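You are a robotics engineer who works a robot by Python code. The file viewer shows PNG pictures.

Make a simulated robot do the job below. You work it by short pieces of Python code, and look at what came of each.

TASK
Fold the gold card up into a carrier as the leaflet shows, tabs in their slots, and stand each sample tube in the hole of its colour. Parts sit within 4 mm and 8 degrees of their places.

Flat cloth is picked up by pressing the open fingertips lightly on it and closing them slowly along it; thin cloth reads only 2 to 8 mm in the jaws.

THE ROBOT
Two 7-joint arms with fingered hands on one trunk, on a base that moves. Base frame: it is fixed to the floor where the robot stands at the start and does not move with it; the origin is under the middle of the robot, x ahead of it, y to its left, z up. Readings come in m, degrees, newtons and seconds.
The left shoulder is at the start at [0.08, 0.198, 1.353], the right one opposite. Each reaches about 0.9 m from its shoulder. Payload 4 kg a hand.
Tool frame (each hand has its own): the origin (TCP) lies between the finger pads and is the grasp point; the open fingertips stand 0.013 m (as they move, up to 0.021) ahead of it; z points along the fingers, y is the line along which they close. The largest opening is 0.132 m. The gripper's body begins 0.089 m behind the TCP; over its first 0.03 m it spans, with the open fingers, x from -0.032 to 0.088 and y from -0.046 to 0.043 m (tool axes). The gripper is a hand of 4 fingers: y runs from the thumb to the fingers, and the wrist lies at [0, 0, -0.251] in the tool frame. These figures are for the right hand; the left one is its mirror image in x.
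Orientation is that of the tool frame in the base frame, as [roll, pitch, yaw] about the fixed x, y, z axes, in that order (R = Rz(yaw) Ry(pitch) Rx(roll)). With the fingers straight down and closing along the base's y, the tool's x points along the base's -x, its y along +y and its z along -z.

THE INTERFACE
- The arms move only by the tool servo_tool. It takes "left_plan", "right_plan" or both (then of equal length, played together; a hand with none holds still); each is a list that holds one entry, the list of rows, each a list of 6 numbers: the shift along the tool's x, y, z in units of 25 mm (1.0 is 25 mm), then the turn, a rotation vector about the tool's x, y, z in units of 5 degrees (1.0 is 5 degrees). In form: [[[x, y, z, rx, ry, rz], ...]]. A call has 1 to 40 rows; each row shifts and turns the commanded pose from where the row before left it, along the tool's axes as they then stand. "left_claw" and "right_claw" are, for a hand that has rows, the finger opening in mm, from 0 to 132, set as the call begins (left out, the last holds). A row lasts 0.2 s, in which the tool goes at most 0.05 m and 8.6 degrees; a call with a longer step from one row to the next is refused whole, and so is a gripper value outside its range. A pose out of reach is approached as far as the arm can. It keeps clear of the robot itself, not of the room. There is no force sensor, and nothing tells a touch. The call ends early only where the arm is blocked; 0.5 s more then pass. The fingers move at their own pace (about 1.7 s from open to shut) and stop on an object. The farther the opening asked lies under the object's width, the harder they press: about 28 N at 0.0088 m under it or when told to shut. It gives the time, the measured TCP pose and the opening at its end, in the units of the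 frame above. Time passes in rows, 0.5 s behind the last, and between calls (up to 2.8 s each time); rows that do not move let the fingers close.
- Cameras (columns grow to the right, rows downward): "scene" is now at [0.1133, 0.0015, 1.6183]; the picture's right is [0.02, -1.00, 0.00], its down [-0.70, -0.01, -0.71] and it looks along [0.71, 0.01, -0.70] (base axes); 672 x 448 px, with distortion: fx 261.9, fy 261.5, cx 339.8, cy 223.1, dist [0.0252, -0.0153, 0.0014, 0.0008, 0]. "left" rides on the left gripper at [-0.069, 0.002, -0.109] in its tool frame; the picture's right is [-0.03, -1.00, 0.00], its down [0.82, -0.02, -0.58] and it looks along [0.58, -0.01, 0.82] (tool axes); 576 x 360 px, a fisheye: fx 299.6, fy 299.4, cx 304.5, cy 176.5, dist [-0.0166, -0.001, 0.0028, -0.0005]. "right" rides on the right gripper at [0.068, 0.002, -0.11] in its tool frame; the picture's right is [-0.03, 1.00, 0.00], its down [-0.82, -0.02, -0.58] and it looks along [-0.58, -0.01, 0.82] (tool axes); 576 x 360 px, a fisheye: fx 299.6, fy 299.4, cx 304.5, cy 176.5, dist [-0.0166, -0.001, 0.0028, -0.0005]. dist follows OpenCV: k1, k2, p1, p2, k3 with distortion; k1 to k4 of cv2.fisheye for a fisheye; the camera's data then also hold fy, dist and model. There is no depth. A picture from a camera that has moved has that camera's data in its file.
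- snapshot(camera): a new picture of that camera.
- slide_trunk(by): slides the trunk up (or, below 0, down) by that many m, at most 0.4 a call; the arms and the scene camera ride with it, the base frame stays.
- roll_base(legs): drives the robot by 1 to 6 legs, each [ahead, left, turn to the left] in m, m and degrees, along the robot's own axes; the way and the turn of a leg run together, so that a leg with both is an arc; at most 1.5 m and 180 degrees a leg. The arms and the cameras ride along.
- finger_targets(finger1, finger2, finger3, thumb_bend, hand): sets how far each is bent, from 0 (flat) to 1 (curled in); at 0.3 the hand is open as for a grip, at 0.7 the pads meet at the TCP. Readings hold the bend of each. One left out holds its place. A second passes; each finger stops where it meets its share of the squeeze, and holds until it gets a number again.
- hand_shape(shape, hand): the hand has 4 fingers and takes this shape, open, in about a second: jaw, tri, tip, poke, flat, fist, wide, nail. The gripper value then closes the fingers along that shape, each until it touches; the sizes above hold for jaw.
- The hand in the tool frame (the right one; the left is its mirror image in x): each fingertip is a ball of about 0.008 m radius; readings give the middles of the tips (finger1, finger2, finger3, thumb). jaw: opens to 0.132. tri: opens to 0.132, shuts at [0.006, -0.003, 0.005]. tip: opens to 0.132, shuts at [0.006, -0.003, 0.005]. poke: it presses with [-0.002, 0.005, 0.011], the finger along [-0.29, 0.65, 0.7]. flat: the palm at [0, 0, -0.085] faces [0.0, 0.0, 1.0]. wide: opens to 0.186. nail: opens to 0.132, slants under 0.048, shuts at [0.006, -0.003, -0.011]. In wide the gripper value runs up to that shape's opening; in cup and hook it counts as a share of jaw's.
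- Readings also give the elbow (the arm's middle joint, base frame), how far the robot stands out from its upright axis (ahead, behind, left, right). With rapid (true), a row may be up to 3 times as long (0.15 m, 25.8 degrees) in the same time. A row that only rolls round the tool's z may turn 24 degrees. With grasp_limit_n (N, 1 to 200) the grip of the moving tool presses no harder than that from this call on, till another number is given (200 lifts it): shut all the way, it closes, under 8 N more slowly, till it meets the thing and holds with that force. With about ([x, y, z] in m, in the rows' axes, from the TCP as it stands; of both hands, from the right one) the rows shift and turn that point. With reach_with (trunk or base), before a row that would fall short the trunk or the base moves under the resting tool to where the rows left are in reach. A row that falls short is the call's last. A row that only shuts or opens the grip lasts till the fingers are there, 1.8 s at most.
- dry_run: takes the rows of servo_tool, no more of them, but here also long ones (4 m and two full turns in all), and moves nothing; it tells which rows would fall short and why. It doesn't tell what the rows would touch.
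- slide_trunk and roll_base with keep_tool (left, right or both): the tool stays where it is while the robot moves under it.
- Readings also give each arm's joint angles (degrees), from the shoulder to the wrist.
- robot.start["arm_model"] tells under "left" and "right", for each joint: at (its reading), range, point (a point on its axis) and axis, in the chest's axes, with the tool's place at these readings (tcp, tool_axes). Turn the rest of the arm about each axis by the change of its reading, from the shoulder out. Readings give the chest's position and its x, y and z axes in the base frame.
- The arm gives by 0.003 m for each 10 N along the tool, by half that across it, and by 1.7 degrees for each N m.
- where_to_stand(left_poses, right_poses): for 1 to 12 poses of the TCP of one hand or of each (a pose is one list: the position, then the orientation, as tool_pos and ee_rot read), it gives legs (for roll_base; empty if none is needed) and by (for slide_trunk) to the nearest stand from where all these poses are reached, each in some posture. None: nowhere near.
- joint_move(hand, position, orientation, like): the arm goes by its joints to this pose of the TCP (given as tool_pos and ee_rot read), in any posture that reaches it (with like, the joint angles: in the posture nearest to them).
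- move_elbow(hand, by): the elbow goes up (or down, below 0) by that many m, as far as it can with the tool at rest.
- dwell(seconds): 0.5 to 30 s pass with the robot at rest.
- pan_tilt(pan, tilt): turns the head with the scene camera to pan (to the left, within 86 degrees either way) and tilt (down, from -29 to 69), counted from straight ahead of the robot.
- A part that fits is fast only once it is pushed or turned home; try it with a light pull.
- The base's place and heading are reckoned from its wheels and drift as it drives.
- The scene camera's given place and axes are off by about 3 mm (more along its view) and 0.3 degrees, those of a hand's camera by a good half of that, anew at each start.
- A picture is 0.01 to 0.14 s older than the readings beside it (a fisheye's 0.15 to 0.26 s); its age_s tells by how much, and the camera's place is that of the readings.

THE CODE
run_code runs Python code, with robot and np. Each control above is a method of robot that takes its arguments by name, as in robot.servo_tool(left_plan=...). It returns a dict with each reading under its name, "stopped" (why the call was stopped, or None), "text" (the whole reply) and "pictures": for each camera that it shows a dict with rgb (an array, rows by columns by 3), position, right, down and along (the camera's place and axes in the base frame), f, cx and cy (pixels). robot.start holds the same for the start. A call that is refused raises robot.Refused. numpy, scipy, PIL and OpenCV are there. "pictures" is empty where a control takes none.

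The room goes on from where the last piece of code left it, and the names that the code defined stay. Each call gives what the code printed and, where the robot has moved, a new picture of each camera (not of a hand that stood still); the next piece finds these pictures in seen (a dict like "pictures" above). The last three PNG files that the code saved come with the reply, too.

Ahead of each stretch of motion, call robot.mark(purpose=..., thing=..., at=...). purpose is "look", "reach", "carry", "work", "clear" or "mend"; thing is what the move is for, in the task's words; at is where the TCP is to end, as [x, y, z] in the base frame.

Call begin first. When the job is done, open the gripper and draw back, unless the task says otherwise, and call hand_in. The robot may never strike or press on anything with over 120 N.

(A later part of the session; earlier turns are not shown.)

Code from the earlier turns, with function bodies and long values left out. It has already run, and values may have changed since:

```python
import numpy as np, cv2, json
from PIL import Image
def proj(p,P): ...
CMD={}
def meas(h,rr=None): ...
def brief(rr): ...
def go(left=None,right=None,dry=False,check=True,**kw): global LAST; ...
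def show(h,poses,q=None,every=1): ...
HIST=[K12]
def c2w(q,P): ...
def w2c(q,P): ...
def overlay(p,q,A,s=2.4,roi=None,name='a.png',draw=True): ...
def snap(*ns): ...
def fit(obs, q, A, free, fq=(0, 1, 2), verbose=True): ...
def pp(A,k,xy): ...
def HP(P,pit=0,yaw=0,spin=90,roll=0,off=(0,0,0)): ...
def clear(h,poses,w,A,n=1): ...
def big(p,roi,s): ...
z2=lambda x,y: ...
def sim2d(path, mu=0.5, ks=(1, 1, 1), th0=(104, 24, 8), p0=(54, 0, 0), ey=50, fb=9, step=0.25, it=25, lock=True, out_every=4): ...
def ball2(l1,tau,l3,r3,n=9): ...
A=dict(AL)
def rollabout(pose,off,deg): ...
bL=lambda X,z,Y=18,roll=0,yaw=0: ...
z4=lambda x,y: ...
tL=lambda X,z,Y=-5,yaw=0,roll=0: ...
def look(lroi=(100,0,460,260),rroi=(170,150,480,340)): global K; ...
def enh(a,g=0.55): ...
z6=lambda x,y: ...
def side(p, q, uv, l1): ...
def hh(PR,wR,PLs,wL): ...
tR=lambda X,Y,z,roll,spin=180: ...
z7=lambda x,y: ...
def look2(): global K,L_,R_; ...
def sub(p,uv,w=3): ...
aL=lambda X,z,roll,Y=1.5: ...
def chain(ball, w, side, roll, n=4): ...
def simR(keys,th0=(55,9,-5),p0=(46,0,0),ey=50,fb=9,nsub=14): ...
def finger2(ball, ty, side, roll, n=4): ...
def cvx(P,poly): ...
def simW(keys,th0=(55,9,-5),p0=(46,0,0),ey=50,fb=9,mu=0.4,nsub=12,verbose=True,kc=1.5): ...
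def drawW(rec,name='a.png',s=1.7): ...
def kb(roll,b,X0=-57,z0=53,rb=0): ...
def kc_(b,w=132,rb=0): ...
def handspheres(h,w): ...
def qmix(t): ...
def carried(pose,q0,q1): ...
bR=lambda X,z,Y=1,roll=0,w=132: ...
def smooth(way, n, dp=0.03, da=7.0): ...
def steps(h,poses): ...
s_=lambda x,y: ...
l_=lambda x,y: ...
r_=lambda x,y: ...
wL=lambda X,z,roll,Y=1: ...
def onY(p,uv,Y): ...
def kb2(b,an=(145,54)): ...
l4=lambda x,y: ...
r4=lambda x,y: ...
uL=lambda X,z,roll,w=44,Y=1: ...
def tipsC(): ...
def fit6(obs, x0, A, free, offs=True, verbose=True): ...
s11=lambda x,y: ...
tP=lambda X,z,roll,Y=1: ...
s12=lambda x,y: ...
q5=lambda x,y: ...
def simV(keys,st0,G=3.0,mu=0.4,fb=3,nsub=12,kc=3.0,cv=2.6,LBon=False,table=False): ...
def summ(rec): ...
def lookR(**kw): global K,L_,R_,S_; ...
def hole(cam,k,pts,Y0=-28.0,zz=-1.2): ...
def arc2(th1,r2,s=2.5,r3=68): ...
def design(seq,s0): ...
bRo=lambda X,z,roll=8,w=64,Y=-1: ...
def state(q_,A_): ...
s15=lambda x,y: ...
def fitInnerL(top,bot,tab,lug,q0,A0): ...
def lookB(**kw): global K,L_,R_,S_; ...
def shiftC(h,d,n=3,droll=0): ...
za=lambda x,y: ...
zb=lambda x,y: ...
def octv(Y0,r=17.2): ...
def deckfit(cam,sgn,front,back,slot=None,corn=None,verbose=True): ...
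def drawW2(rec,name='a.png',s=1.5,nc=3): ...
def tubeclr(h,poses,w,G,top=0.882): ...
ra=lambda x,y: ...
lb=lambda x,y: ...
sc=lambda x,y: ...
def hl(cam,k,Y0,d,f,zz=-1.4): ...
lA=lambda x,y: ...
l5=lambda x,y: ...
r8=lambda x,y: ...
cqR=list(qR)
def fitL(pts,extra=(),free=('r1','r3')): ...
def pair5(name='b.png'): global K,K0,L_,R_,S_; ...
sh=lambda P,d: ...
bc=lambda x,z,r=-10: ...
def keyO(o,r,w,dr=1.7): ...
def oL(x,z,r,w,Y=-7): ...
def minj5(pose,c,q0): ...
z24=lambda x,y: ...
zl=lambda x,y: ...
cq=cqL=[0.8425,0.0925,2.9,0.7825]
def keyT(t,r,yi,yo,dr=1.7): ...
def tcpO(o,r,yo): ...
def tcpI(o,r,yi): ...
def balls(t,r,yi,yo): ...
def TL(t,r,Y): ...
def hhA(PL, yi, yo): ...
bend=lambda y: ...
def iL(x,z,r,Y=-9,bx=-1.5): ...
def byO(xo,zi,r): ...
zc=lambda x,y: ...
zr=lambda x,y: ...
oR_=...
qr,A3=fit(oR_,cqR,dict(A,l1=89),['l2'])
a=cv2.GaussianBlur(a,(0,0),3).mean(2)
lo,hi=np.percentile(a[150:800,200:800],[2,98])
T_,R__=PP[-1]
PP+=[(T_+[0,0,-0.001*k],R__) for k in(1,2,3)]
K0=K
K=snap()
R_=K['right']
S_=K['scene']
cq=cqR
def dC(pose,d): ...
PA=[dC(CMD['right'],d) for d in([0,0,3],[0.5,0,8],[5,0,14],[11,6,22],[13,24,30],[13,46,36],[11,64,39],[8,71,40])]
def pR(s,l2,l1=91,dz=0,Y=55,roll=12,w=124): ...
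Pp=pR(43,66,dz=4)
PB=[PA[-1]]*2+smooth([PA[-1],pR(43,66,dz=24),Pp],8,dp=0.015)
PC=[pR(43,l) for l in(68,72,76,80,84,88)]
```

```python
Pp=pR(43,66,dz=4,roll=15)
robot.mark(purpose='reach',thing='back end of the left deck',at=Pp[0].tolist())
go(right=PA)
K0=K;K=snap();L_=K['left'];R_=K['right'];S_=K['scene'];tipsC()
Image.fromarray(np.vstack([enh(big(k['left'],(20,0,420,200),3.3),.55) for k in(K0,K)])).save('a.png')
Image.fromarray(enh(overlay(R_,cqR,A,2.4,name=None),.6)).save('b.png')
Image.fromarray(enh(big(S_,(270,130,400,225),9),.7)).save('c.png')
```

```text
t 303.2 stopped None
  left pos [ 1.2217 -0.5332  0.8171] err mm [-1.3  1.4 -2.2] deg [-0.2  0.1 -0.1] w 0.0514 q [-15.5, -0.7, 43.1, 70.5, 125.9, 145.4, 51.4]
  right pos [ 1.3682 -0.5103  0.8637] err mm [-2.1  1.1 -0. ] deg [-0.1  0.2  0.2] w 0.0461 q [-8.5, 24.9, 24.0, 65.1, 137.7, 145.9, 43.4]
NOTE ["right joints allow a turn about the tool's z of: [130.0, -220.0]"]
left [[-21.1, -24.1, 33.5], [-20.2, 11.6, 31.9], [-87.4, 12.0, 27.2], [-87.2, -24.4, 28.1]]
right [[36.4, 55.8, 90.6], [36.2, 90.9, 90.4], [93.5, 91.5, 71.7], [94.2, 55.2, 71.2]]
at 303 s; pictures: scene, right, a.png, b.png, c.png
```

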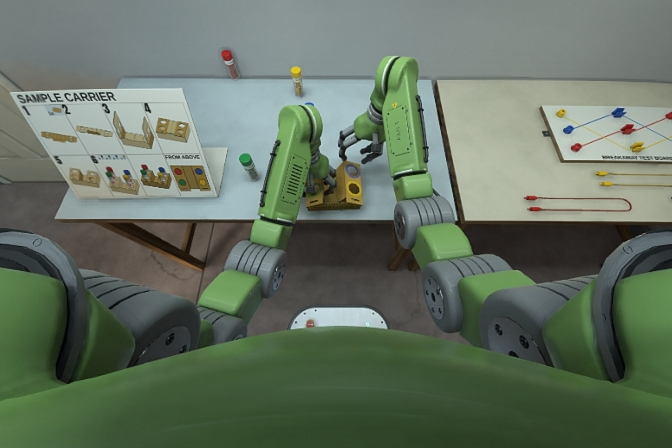

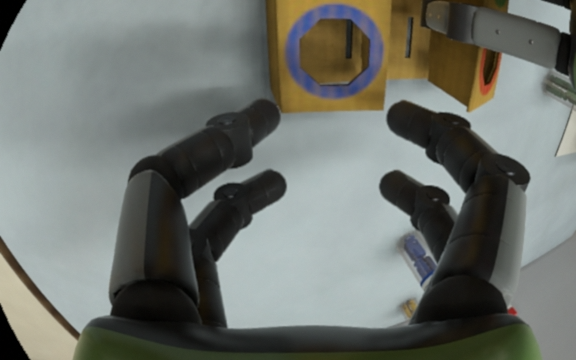

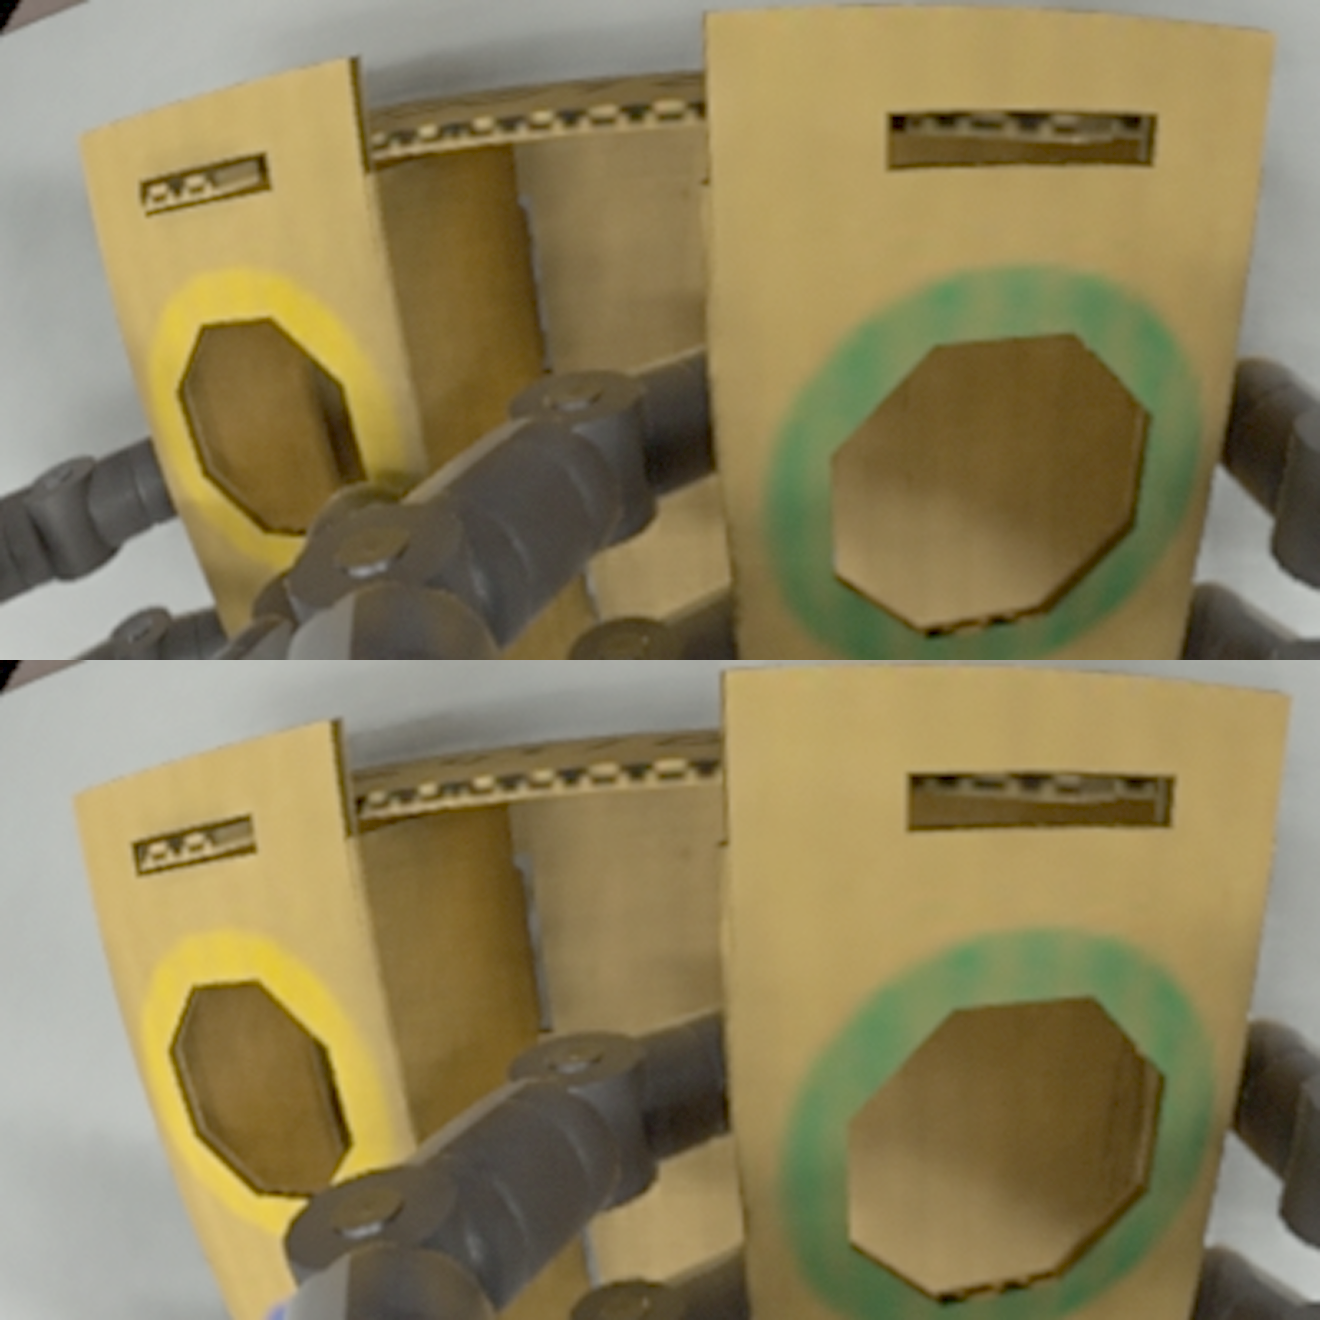

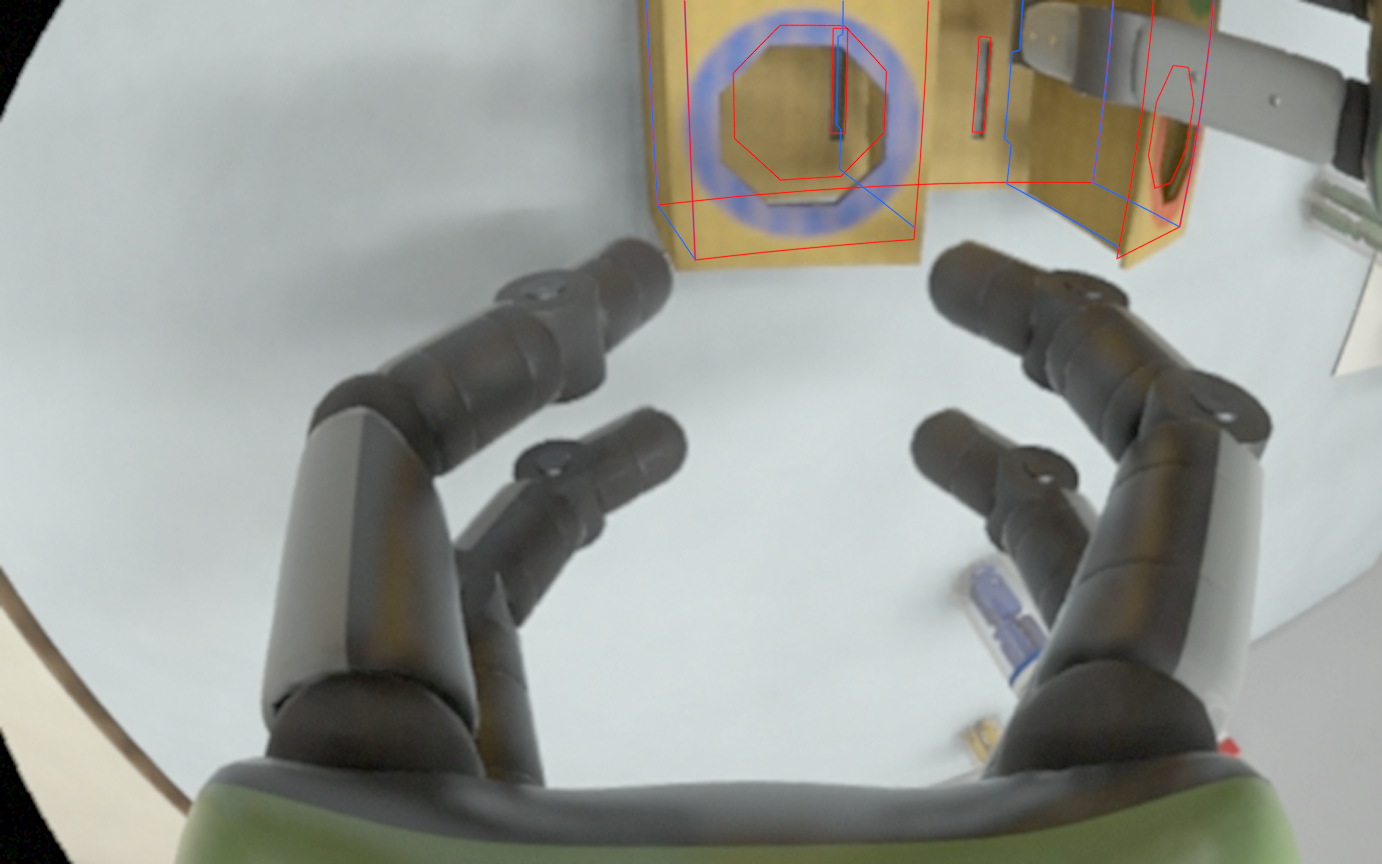

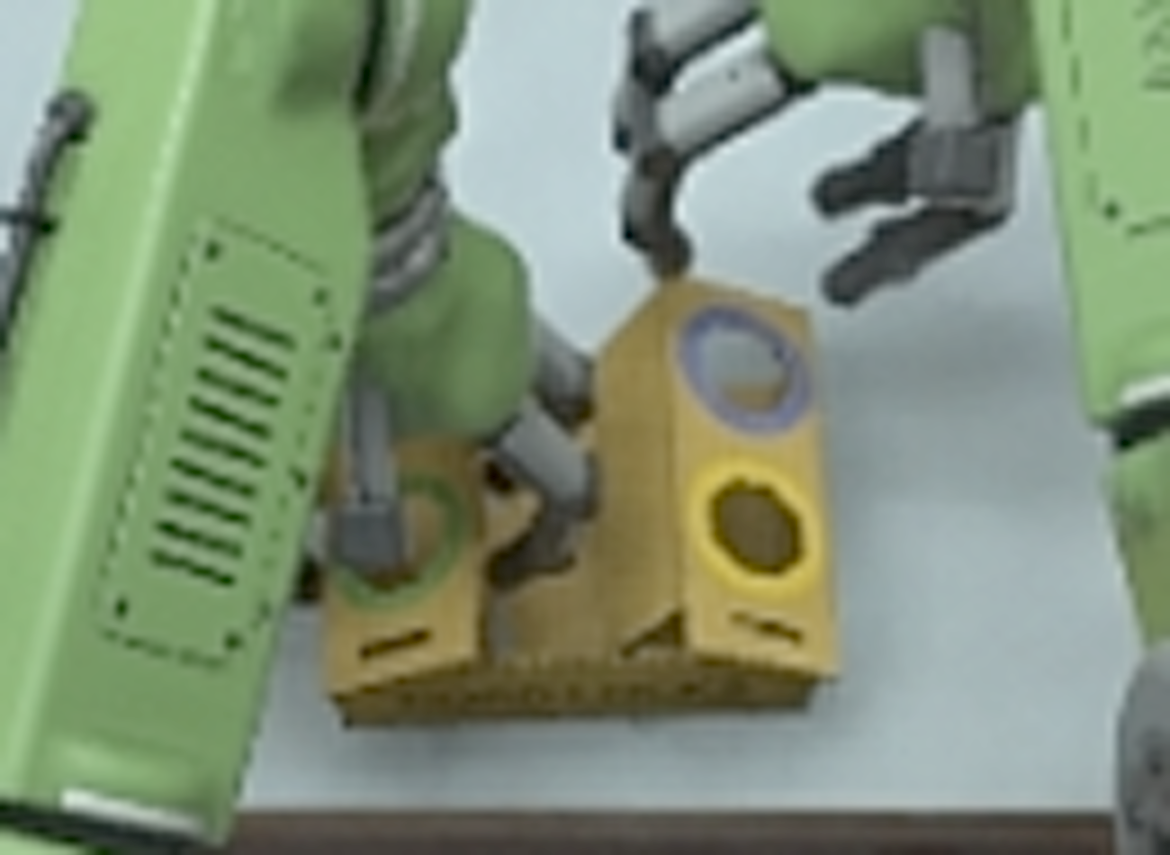

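```python
K1=K;K=snap();L_=K['left'];R_=K['right'];S_=K['scene']
print({n:(K1[n].get('age_s'),K[n].get('age_s')) for n in K})
Image.fromarray(enh(big(L_,(0,0,576,360),2.4),.55)).save('a.png')
Image.fromarray(enh(big(R_,(0,0,576,360),2.4),.6)).save('b.png')
Image.fromarray(enh(big(S_,(270,130,400,225),9),.7)).save('c.png')
```

```text
{'scene': (0.125, 0.125), 'left': (0.215, 0.215), 'right': (0.174, 0.174)}
at 303 s; pictures: a.png, b.png, c.png
```

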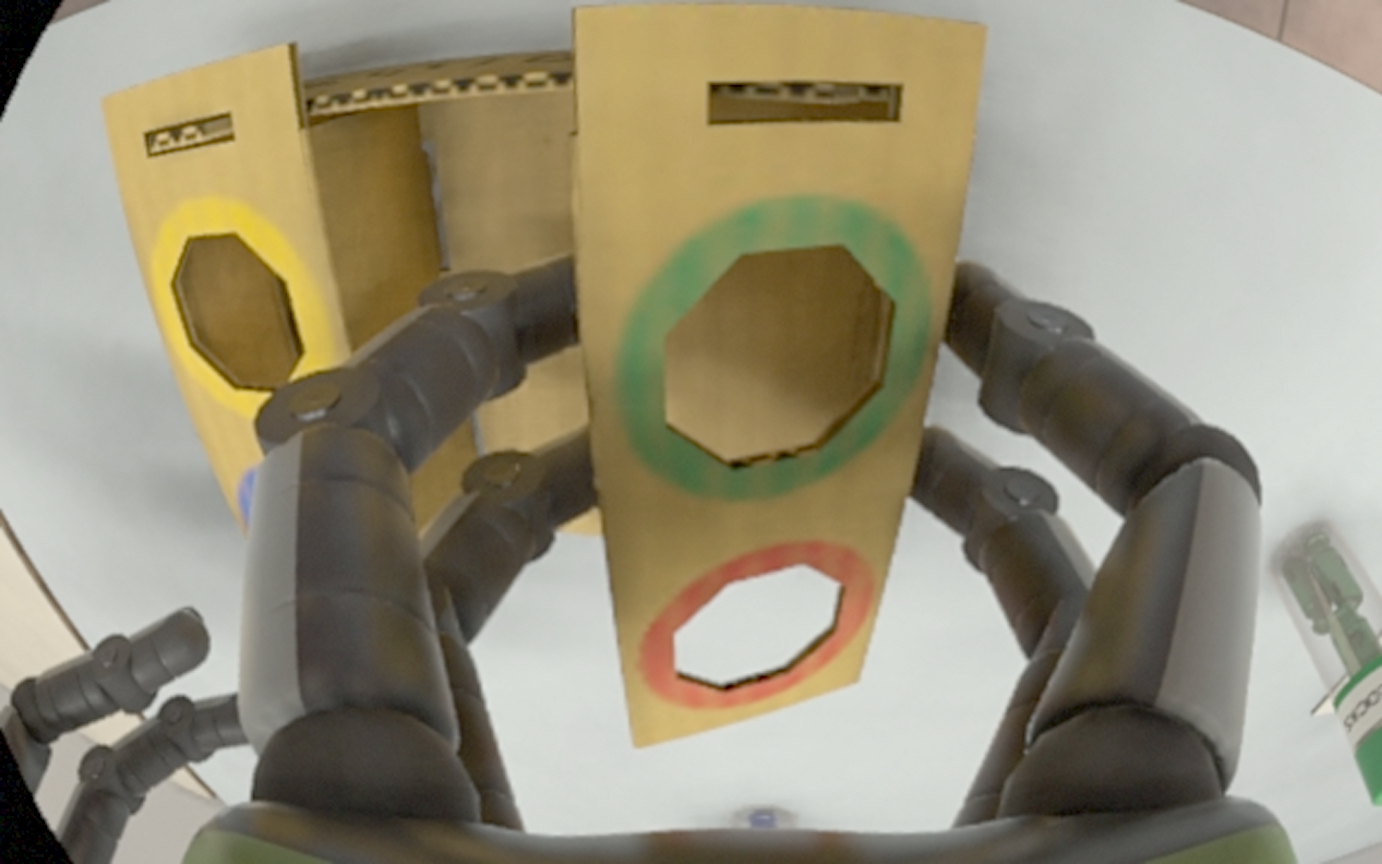

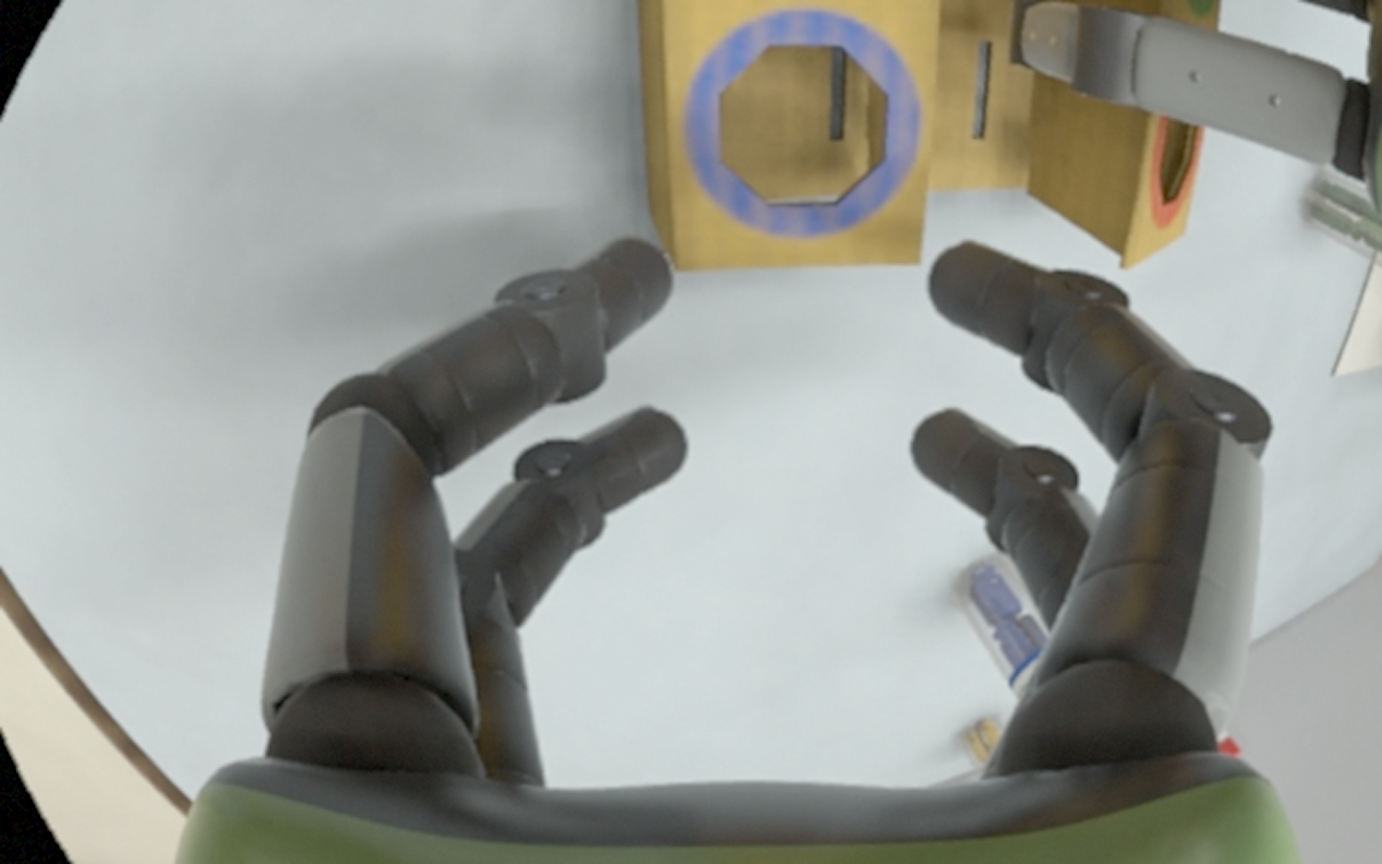

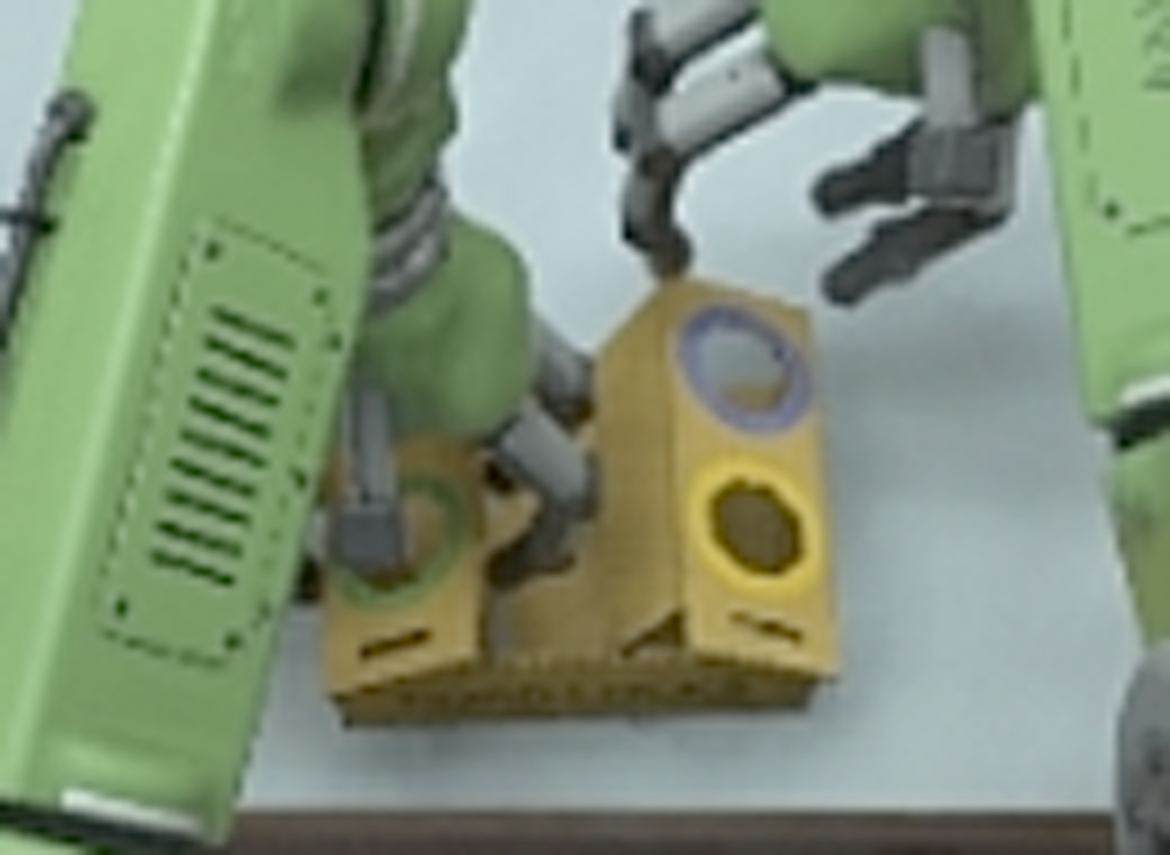

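```python
robot.mark(purpose='look',thing='right wing of the gold card, sprung open',at=CMD['right'][0].tolist())
rr=robot.dwell(seconds=1.0);LAST=rr;brief(rr)
K=snap();L_=K['left'];R_=K['right'];S_=K['scene'];tipsC()
Image.fromarray(enh(big(L_,(0,0,576,360),2.4),.55)).save('a.png')
Image.fromarray(enh(big(R_,(0,0,576,360),2.4),.6)).save('b.png')
Image.fromarray(enh(big(S_,(270,130,400,225),9),.7)).save('c.png')
```

```text
t 304.2 stopped None
  left pos [ 1.2217 -0.5332  0.817 ] err mm [-1.3  1.4 -2.3] deg [-0.2  0.1 -0.1] w 0.0514 q [-15.5, -0.6, 43.0, 70.5, 126.0, 145.4, 51.4]
  right pos [ 1.3683 -0.5101  0.8632] err mm [-2.   1.3 -0.5] deg [-0.1  0.1  0.2] w 0.0461 q [-8.5, 24.9, 23.8, 65.2, 137.9, 145.7, 43.6]
left [[-21.1, -24.1, 33.4], [-20.2, 11.6, 31.8], [-87.4, 12.0, 27.1], [-87.2, -24.4, 28.0]]
right [[36.4, 56.0, 90.0], [36.2, 91.1, 89.9], [93.5, 91.7, 71.2], [94.2, 55.4, 70.7]]
at 304 s; pictures: scene, a.png, b.png, c.png
```

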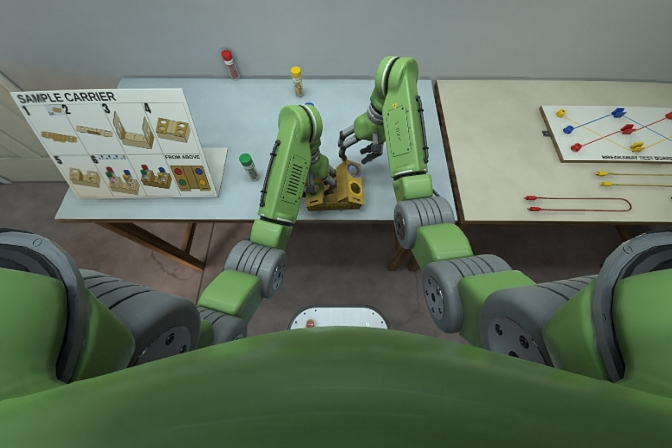

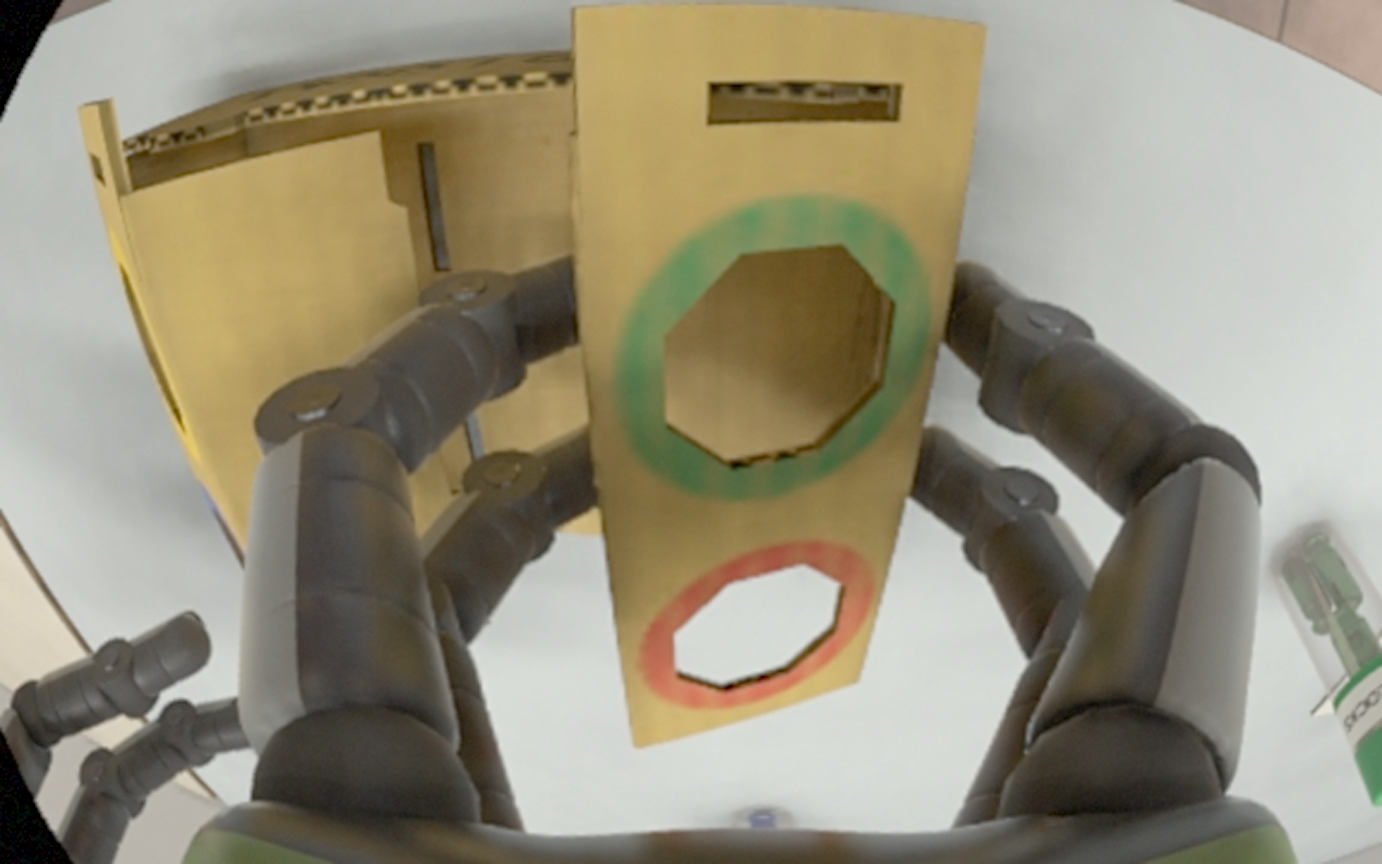

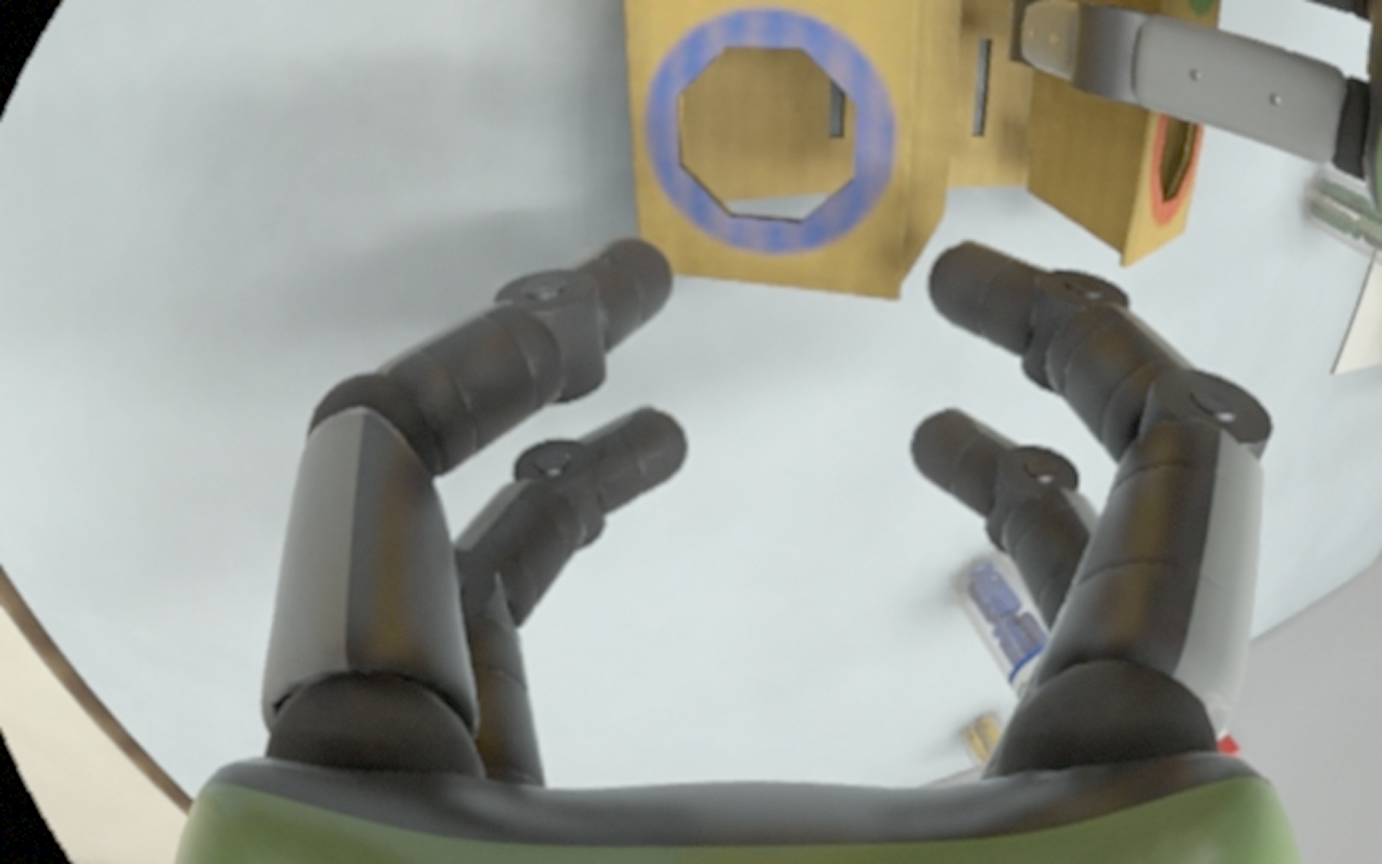

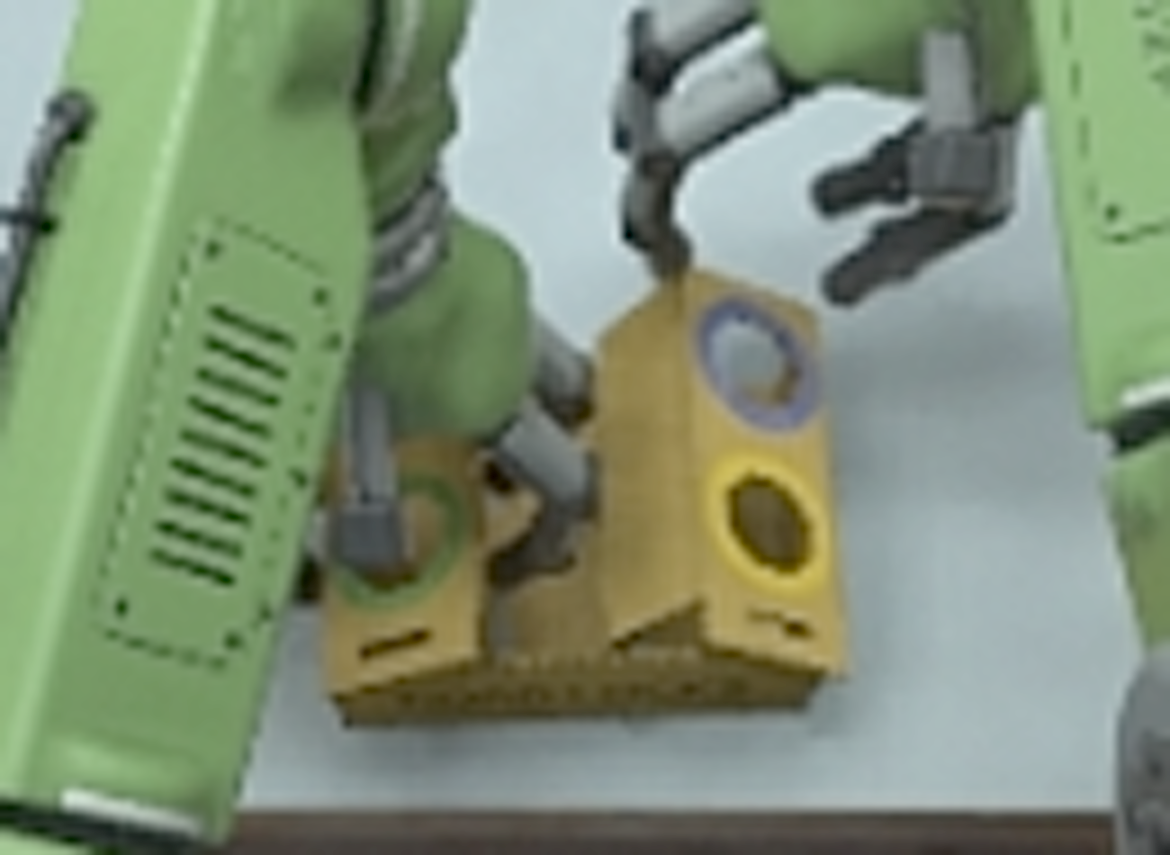

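```python
oL_=[(L_,'r3',(43.5,-58,-1.3),z24(381,131)),(L_,'r3',(43.5,-45,-1.3),z24(389,201)),(L_,'r3',(0,-62.5,-1.3),z24(120,196)),(L_,'r2',(53.7,-77,-1.3),z24(98,101)),(L_,'r2',(0,-77,-1.3),z24(78,107)),(L_,'r3',(46.5,44,-1.3),z24(458,490)),
(L_,'base',(21.8,-46.5,1.4),z24(433,142)),(L_,'base',(26.2,-46.5,1.4),z24(418,144)),(L_,'base',(21.8,-15.5,1.4),z24(450,269)),(L_,'base',(26.2,-15.5,1.4),z24(436,272))]
oR_=[(R_,'r2',(53.7,63.5,-1.3),z24(899,298)),(R_,'r3',(43.5,57,-1.3),z24(946,205)),(R_,'base',(-21.8,15.5,1.4),z24(980,41)),(R_,'base',(-26.2,15.5,1.4),z24(992,41)),(R_,'base',(-21.8,46.5,1.4),z24(973,136)),(R_,'base',(-26.2,46.5,1.4),z24(985,136)),(R_,'base',(21.8,46.5,1.4),z24(843,138)),(R_,'base',(26.2,46.5,1.4),z24(830,138))]
oR_+=hl(R_,'r2',30.5,dict(fo=(725,46),fi=(803,48),of=(679,93),ob=(678,163),bo=(728,217),bi=(803,223),ib=(856,176),**{'if':(855,100)}),z24)
ql,A2=fit(oL_,cqL,dict(A,r1=80,r2=62,r3=78),['r1','r2','r3'])
qr,A3=fit(oR_,cqR,dict(A,r1=80,r2=62,r3=78),['r1','r2','r3'])
for a_ in(A2,A3): print(pp(a_,'r2',np.array([[0,0],[53.7,0]])).round(1).tolist(),pp(a_,'r3',np.array([[46.5,0]])).round(1))
print(len(HIST),list(HIST[0]['left'].keys()))
n=len(HIST);th=[]
for i,k in enumerate(HIST):
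    a=np.zeros((100,160,3),np.uint8)
    if 'scene' in k:
        p=k['scene'];uv=proj(p,c2w(cqL,[-20,0,30]))[0].round().astype(int);x0=int(np.clip(uv[0]-64,0,672-128));y0=int(np.clip(uv[1]-45,0,448-80));a=cv2.resize(p['rgb'][y0:y0+80,x0:x0+128],(160,100),interpolation=cv2.INTER_CUBIC)
    a=enh(a,.7);cv2.putText(a,str(i),(2,12),0,.45,(255,0,0),1);th.append(a)
while len(th)%10: th.append(th[0]*0)
Image.fromarray(np.vstack([np.hstack(th[i:i+10]) for i in range(0,len(th),10)])).save('a.png')
```

```text
[0.8429 0.0925 3.262  0.7825] {'e': 89.0, 'r1': 79.5, 'r2': 67.9, 'r3': 89.8, 'l1': 90.0, 'l2': 67.0, 'l3': 104.0} res [[-3.2, -0.3], [-2.2, 0.1], [2.5, -2.0], [-0.1, -0.6], [-0.2, -1.2], [9.4, 28.7], [0.4, 1.1], [-0.6, 0.9], [0.7, 1.4], [-0.3, 0.2]]
[0.8459 0.0941 3.6323 0.7825] {'e': 89.0, 'r1': 78.9, 'r2': 71.2, 'r3': 78.9, 'l1': 90.0, 'l2': 67.0, 'l3': 104.0} res [[-0.6, 0.6], [-0.2, 1.9], [-0.5, -0.7], [-0.5, -0.3], [0.0, 0.1], [-0.1, 0.1], [0.7, 0.7], [0.2, 1.0], [0.4, -0.2], [-0.6, -0.9], [-0.6, 1.5], [1.5, 0.8], [1.8, -1.3], [-0.4, -2.1], [-0.6, -1.4], [0.5, 0.2]]
[[85.1, 0.0, 43.6], [39.9, 0.0, 72.5]] [[14.7  0.  33.5]]
[[85.5, 0.0, 43.5], [39.0, 0.0, 70.3]] [[ 8.5  0.  35.2]]
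110 ['position', 'right', 'down', 'along', 'f', 'cx', 'cy', 'fy', 'dist', 'model', 'age_s', 'rgb', 'name']
at 304 s; pictures: a.png
```

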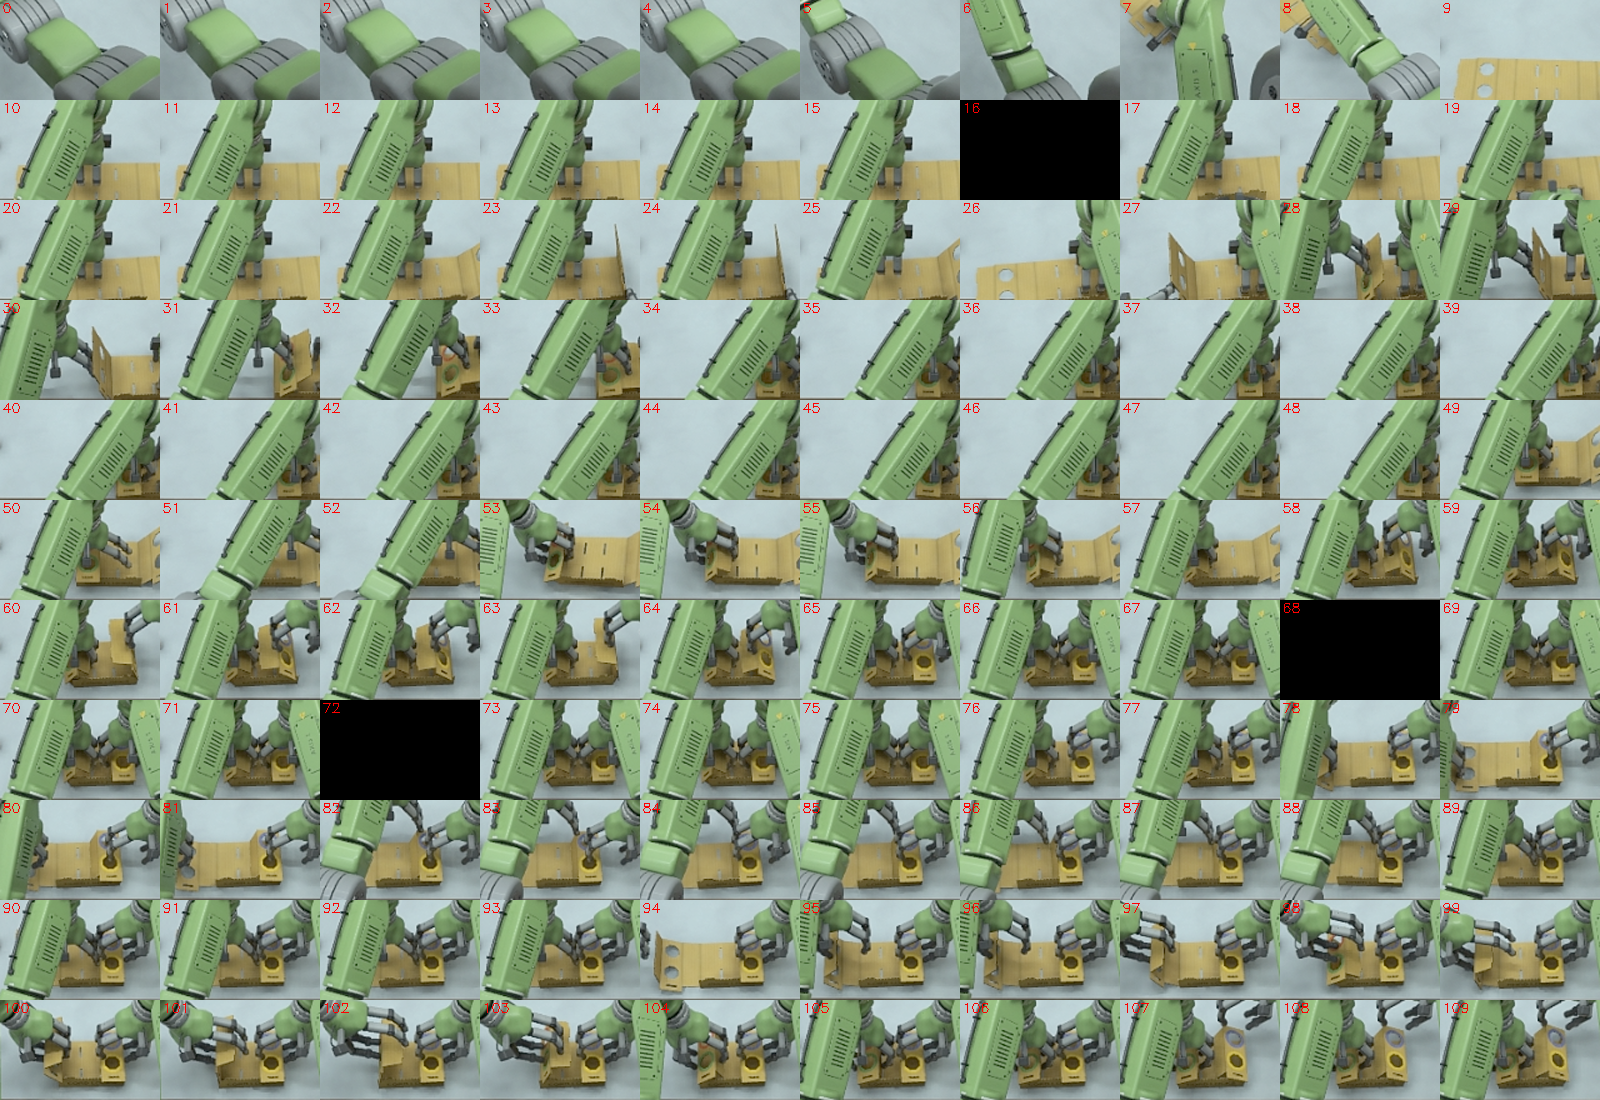

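```python
rows=[]
for i in(46,47,48,49,50,51,52):
    k=HIST[i];p=k['scene'];uv=proj(p,c2w(cqL,[0,0,30]))[0].round().astype(int);x0=uv[0]-70;y0=uv[1]-55
    a=cv2.resize(p['rgb'][y0:y0+90,x0:x0+144],(384,240),interpolation=cv2.INTER_CUBIC)
    r=[a]+[cv2.resize(k[n]['rgb'],(384,240),interpolation=cv2.INTER_AREA) if n in k else a*0 for n in('left','right')]
    r=enh(np.hstack(r),.6);cv2.putText(r,str(i),(2,16),0,.6,(255,0,0),2);rows.append(r)
Image.fromarray(np.vstack(rows)).save('a.png')
Image.fromarray(np.vstack([enh(big(HIST[i]['left'],(0,0,576,300),2.2),.55) for i in(49,50)])).save('b.png')
Image.fromarray(np.vstack([enh(big(HIST[i]['right'],(0,0,576,300),2.2),.55) for i in(49,50)])).save('c.png')
```

```text
at 304 s; pictures: a.png, b.png, c.png
```

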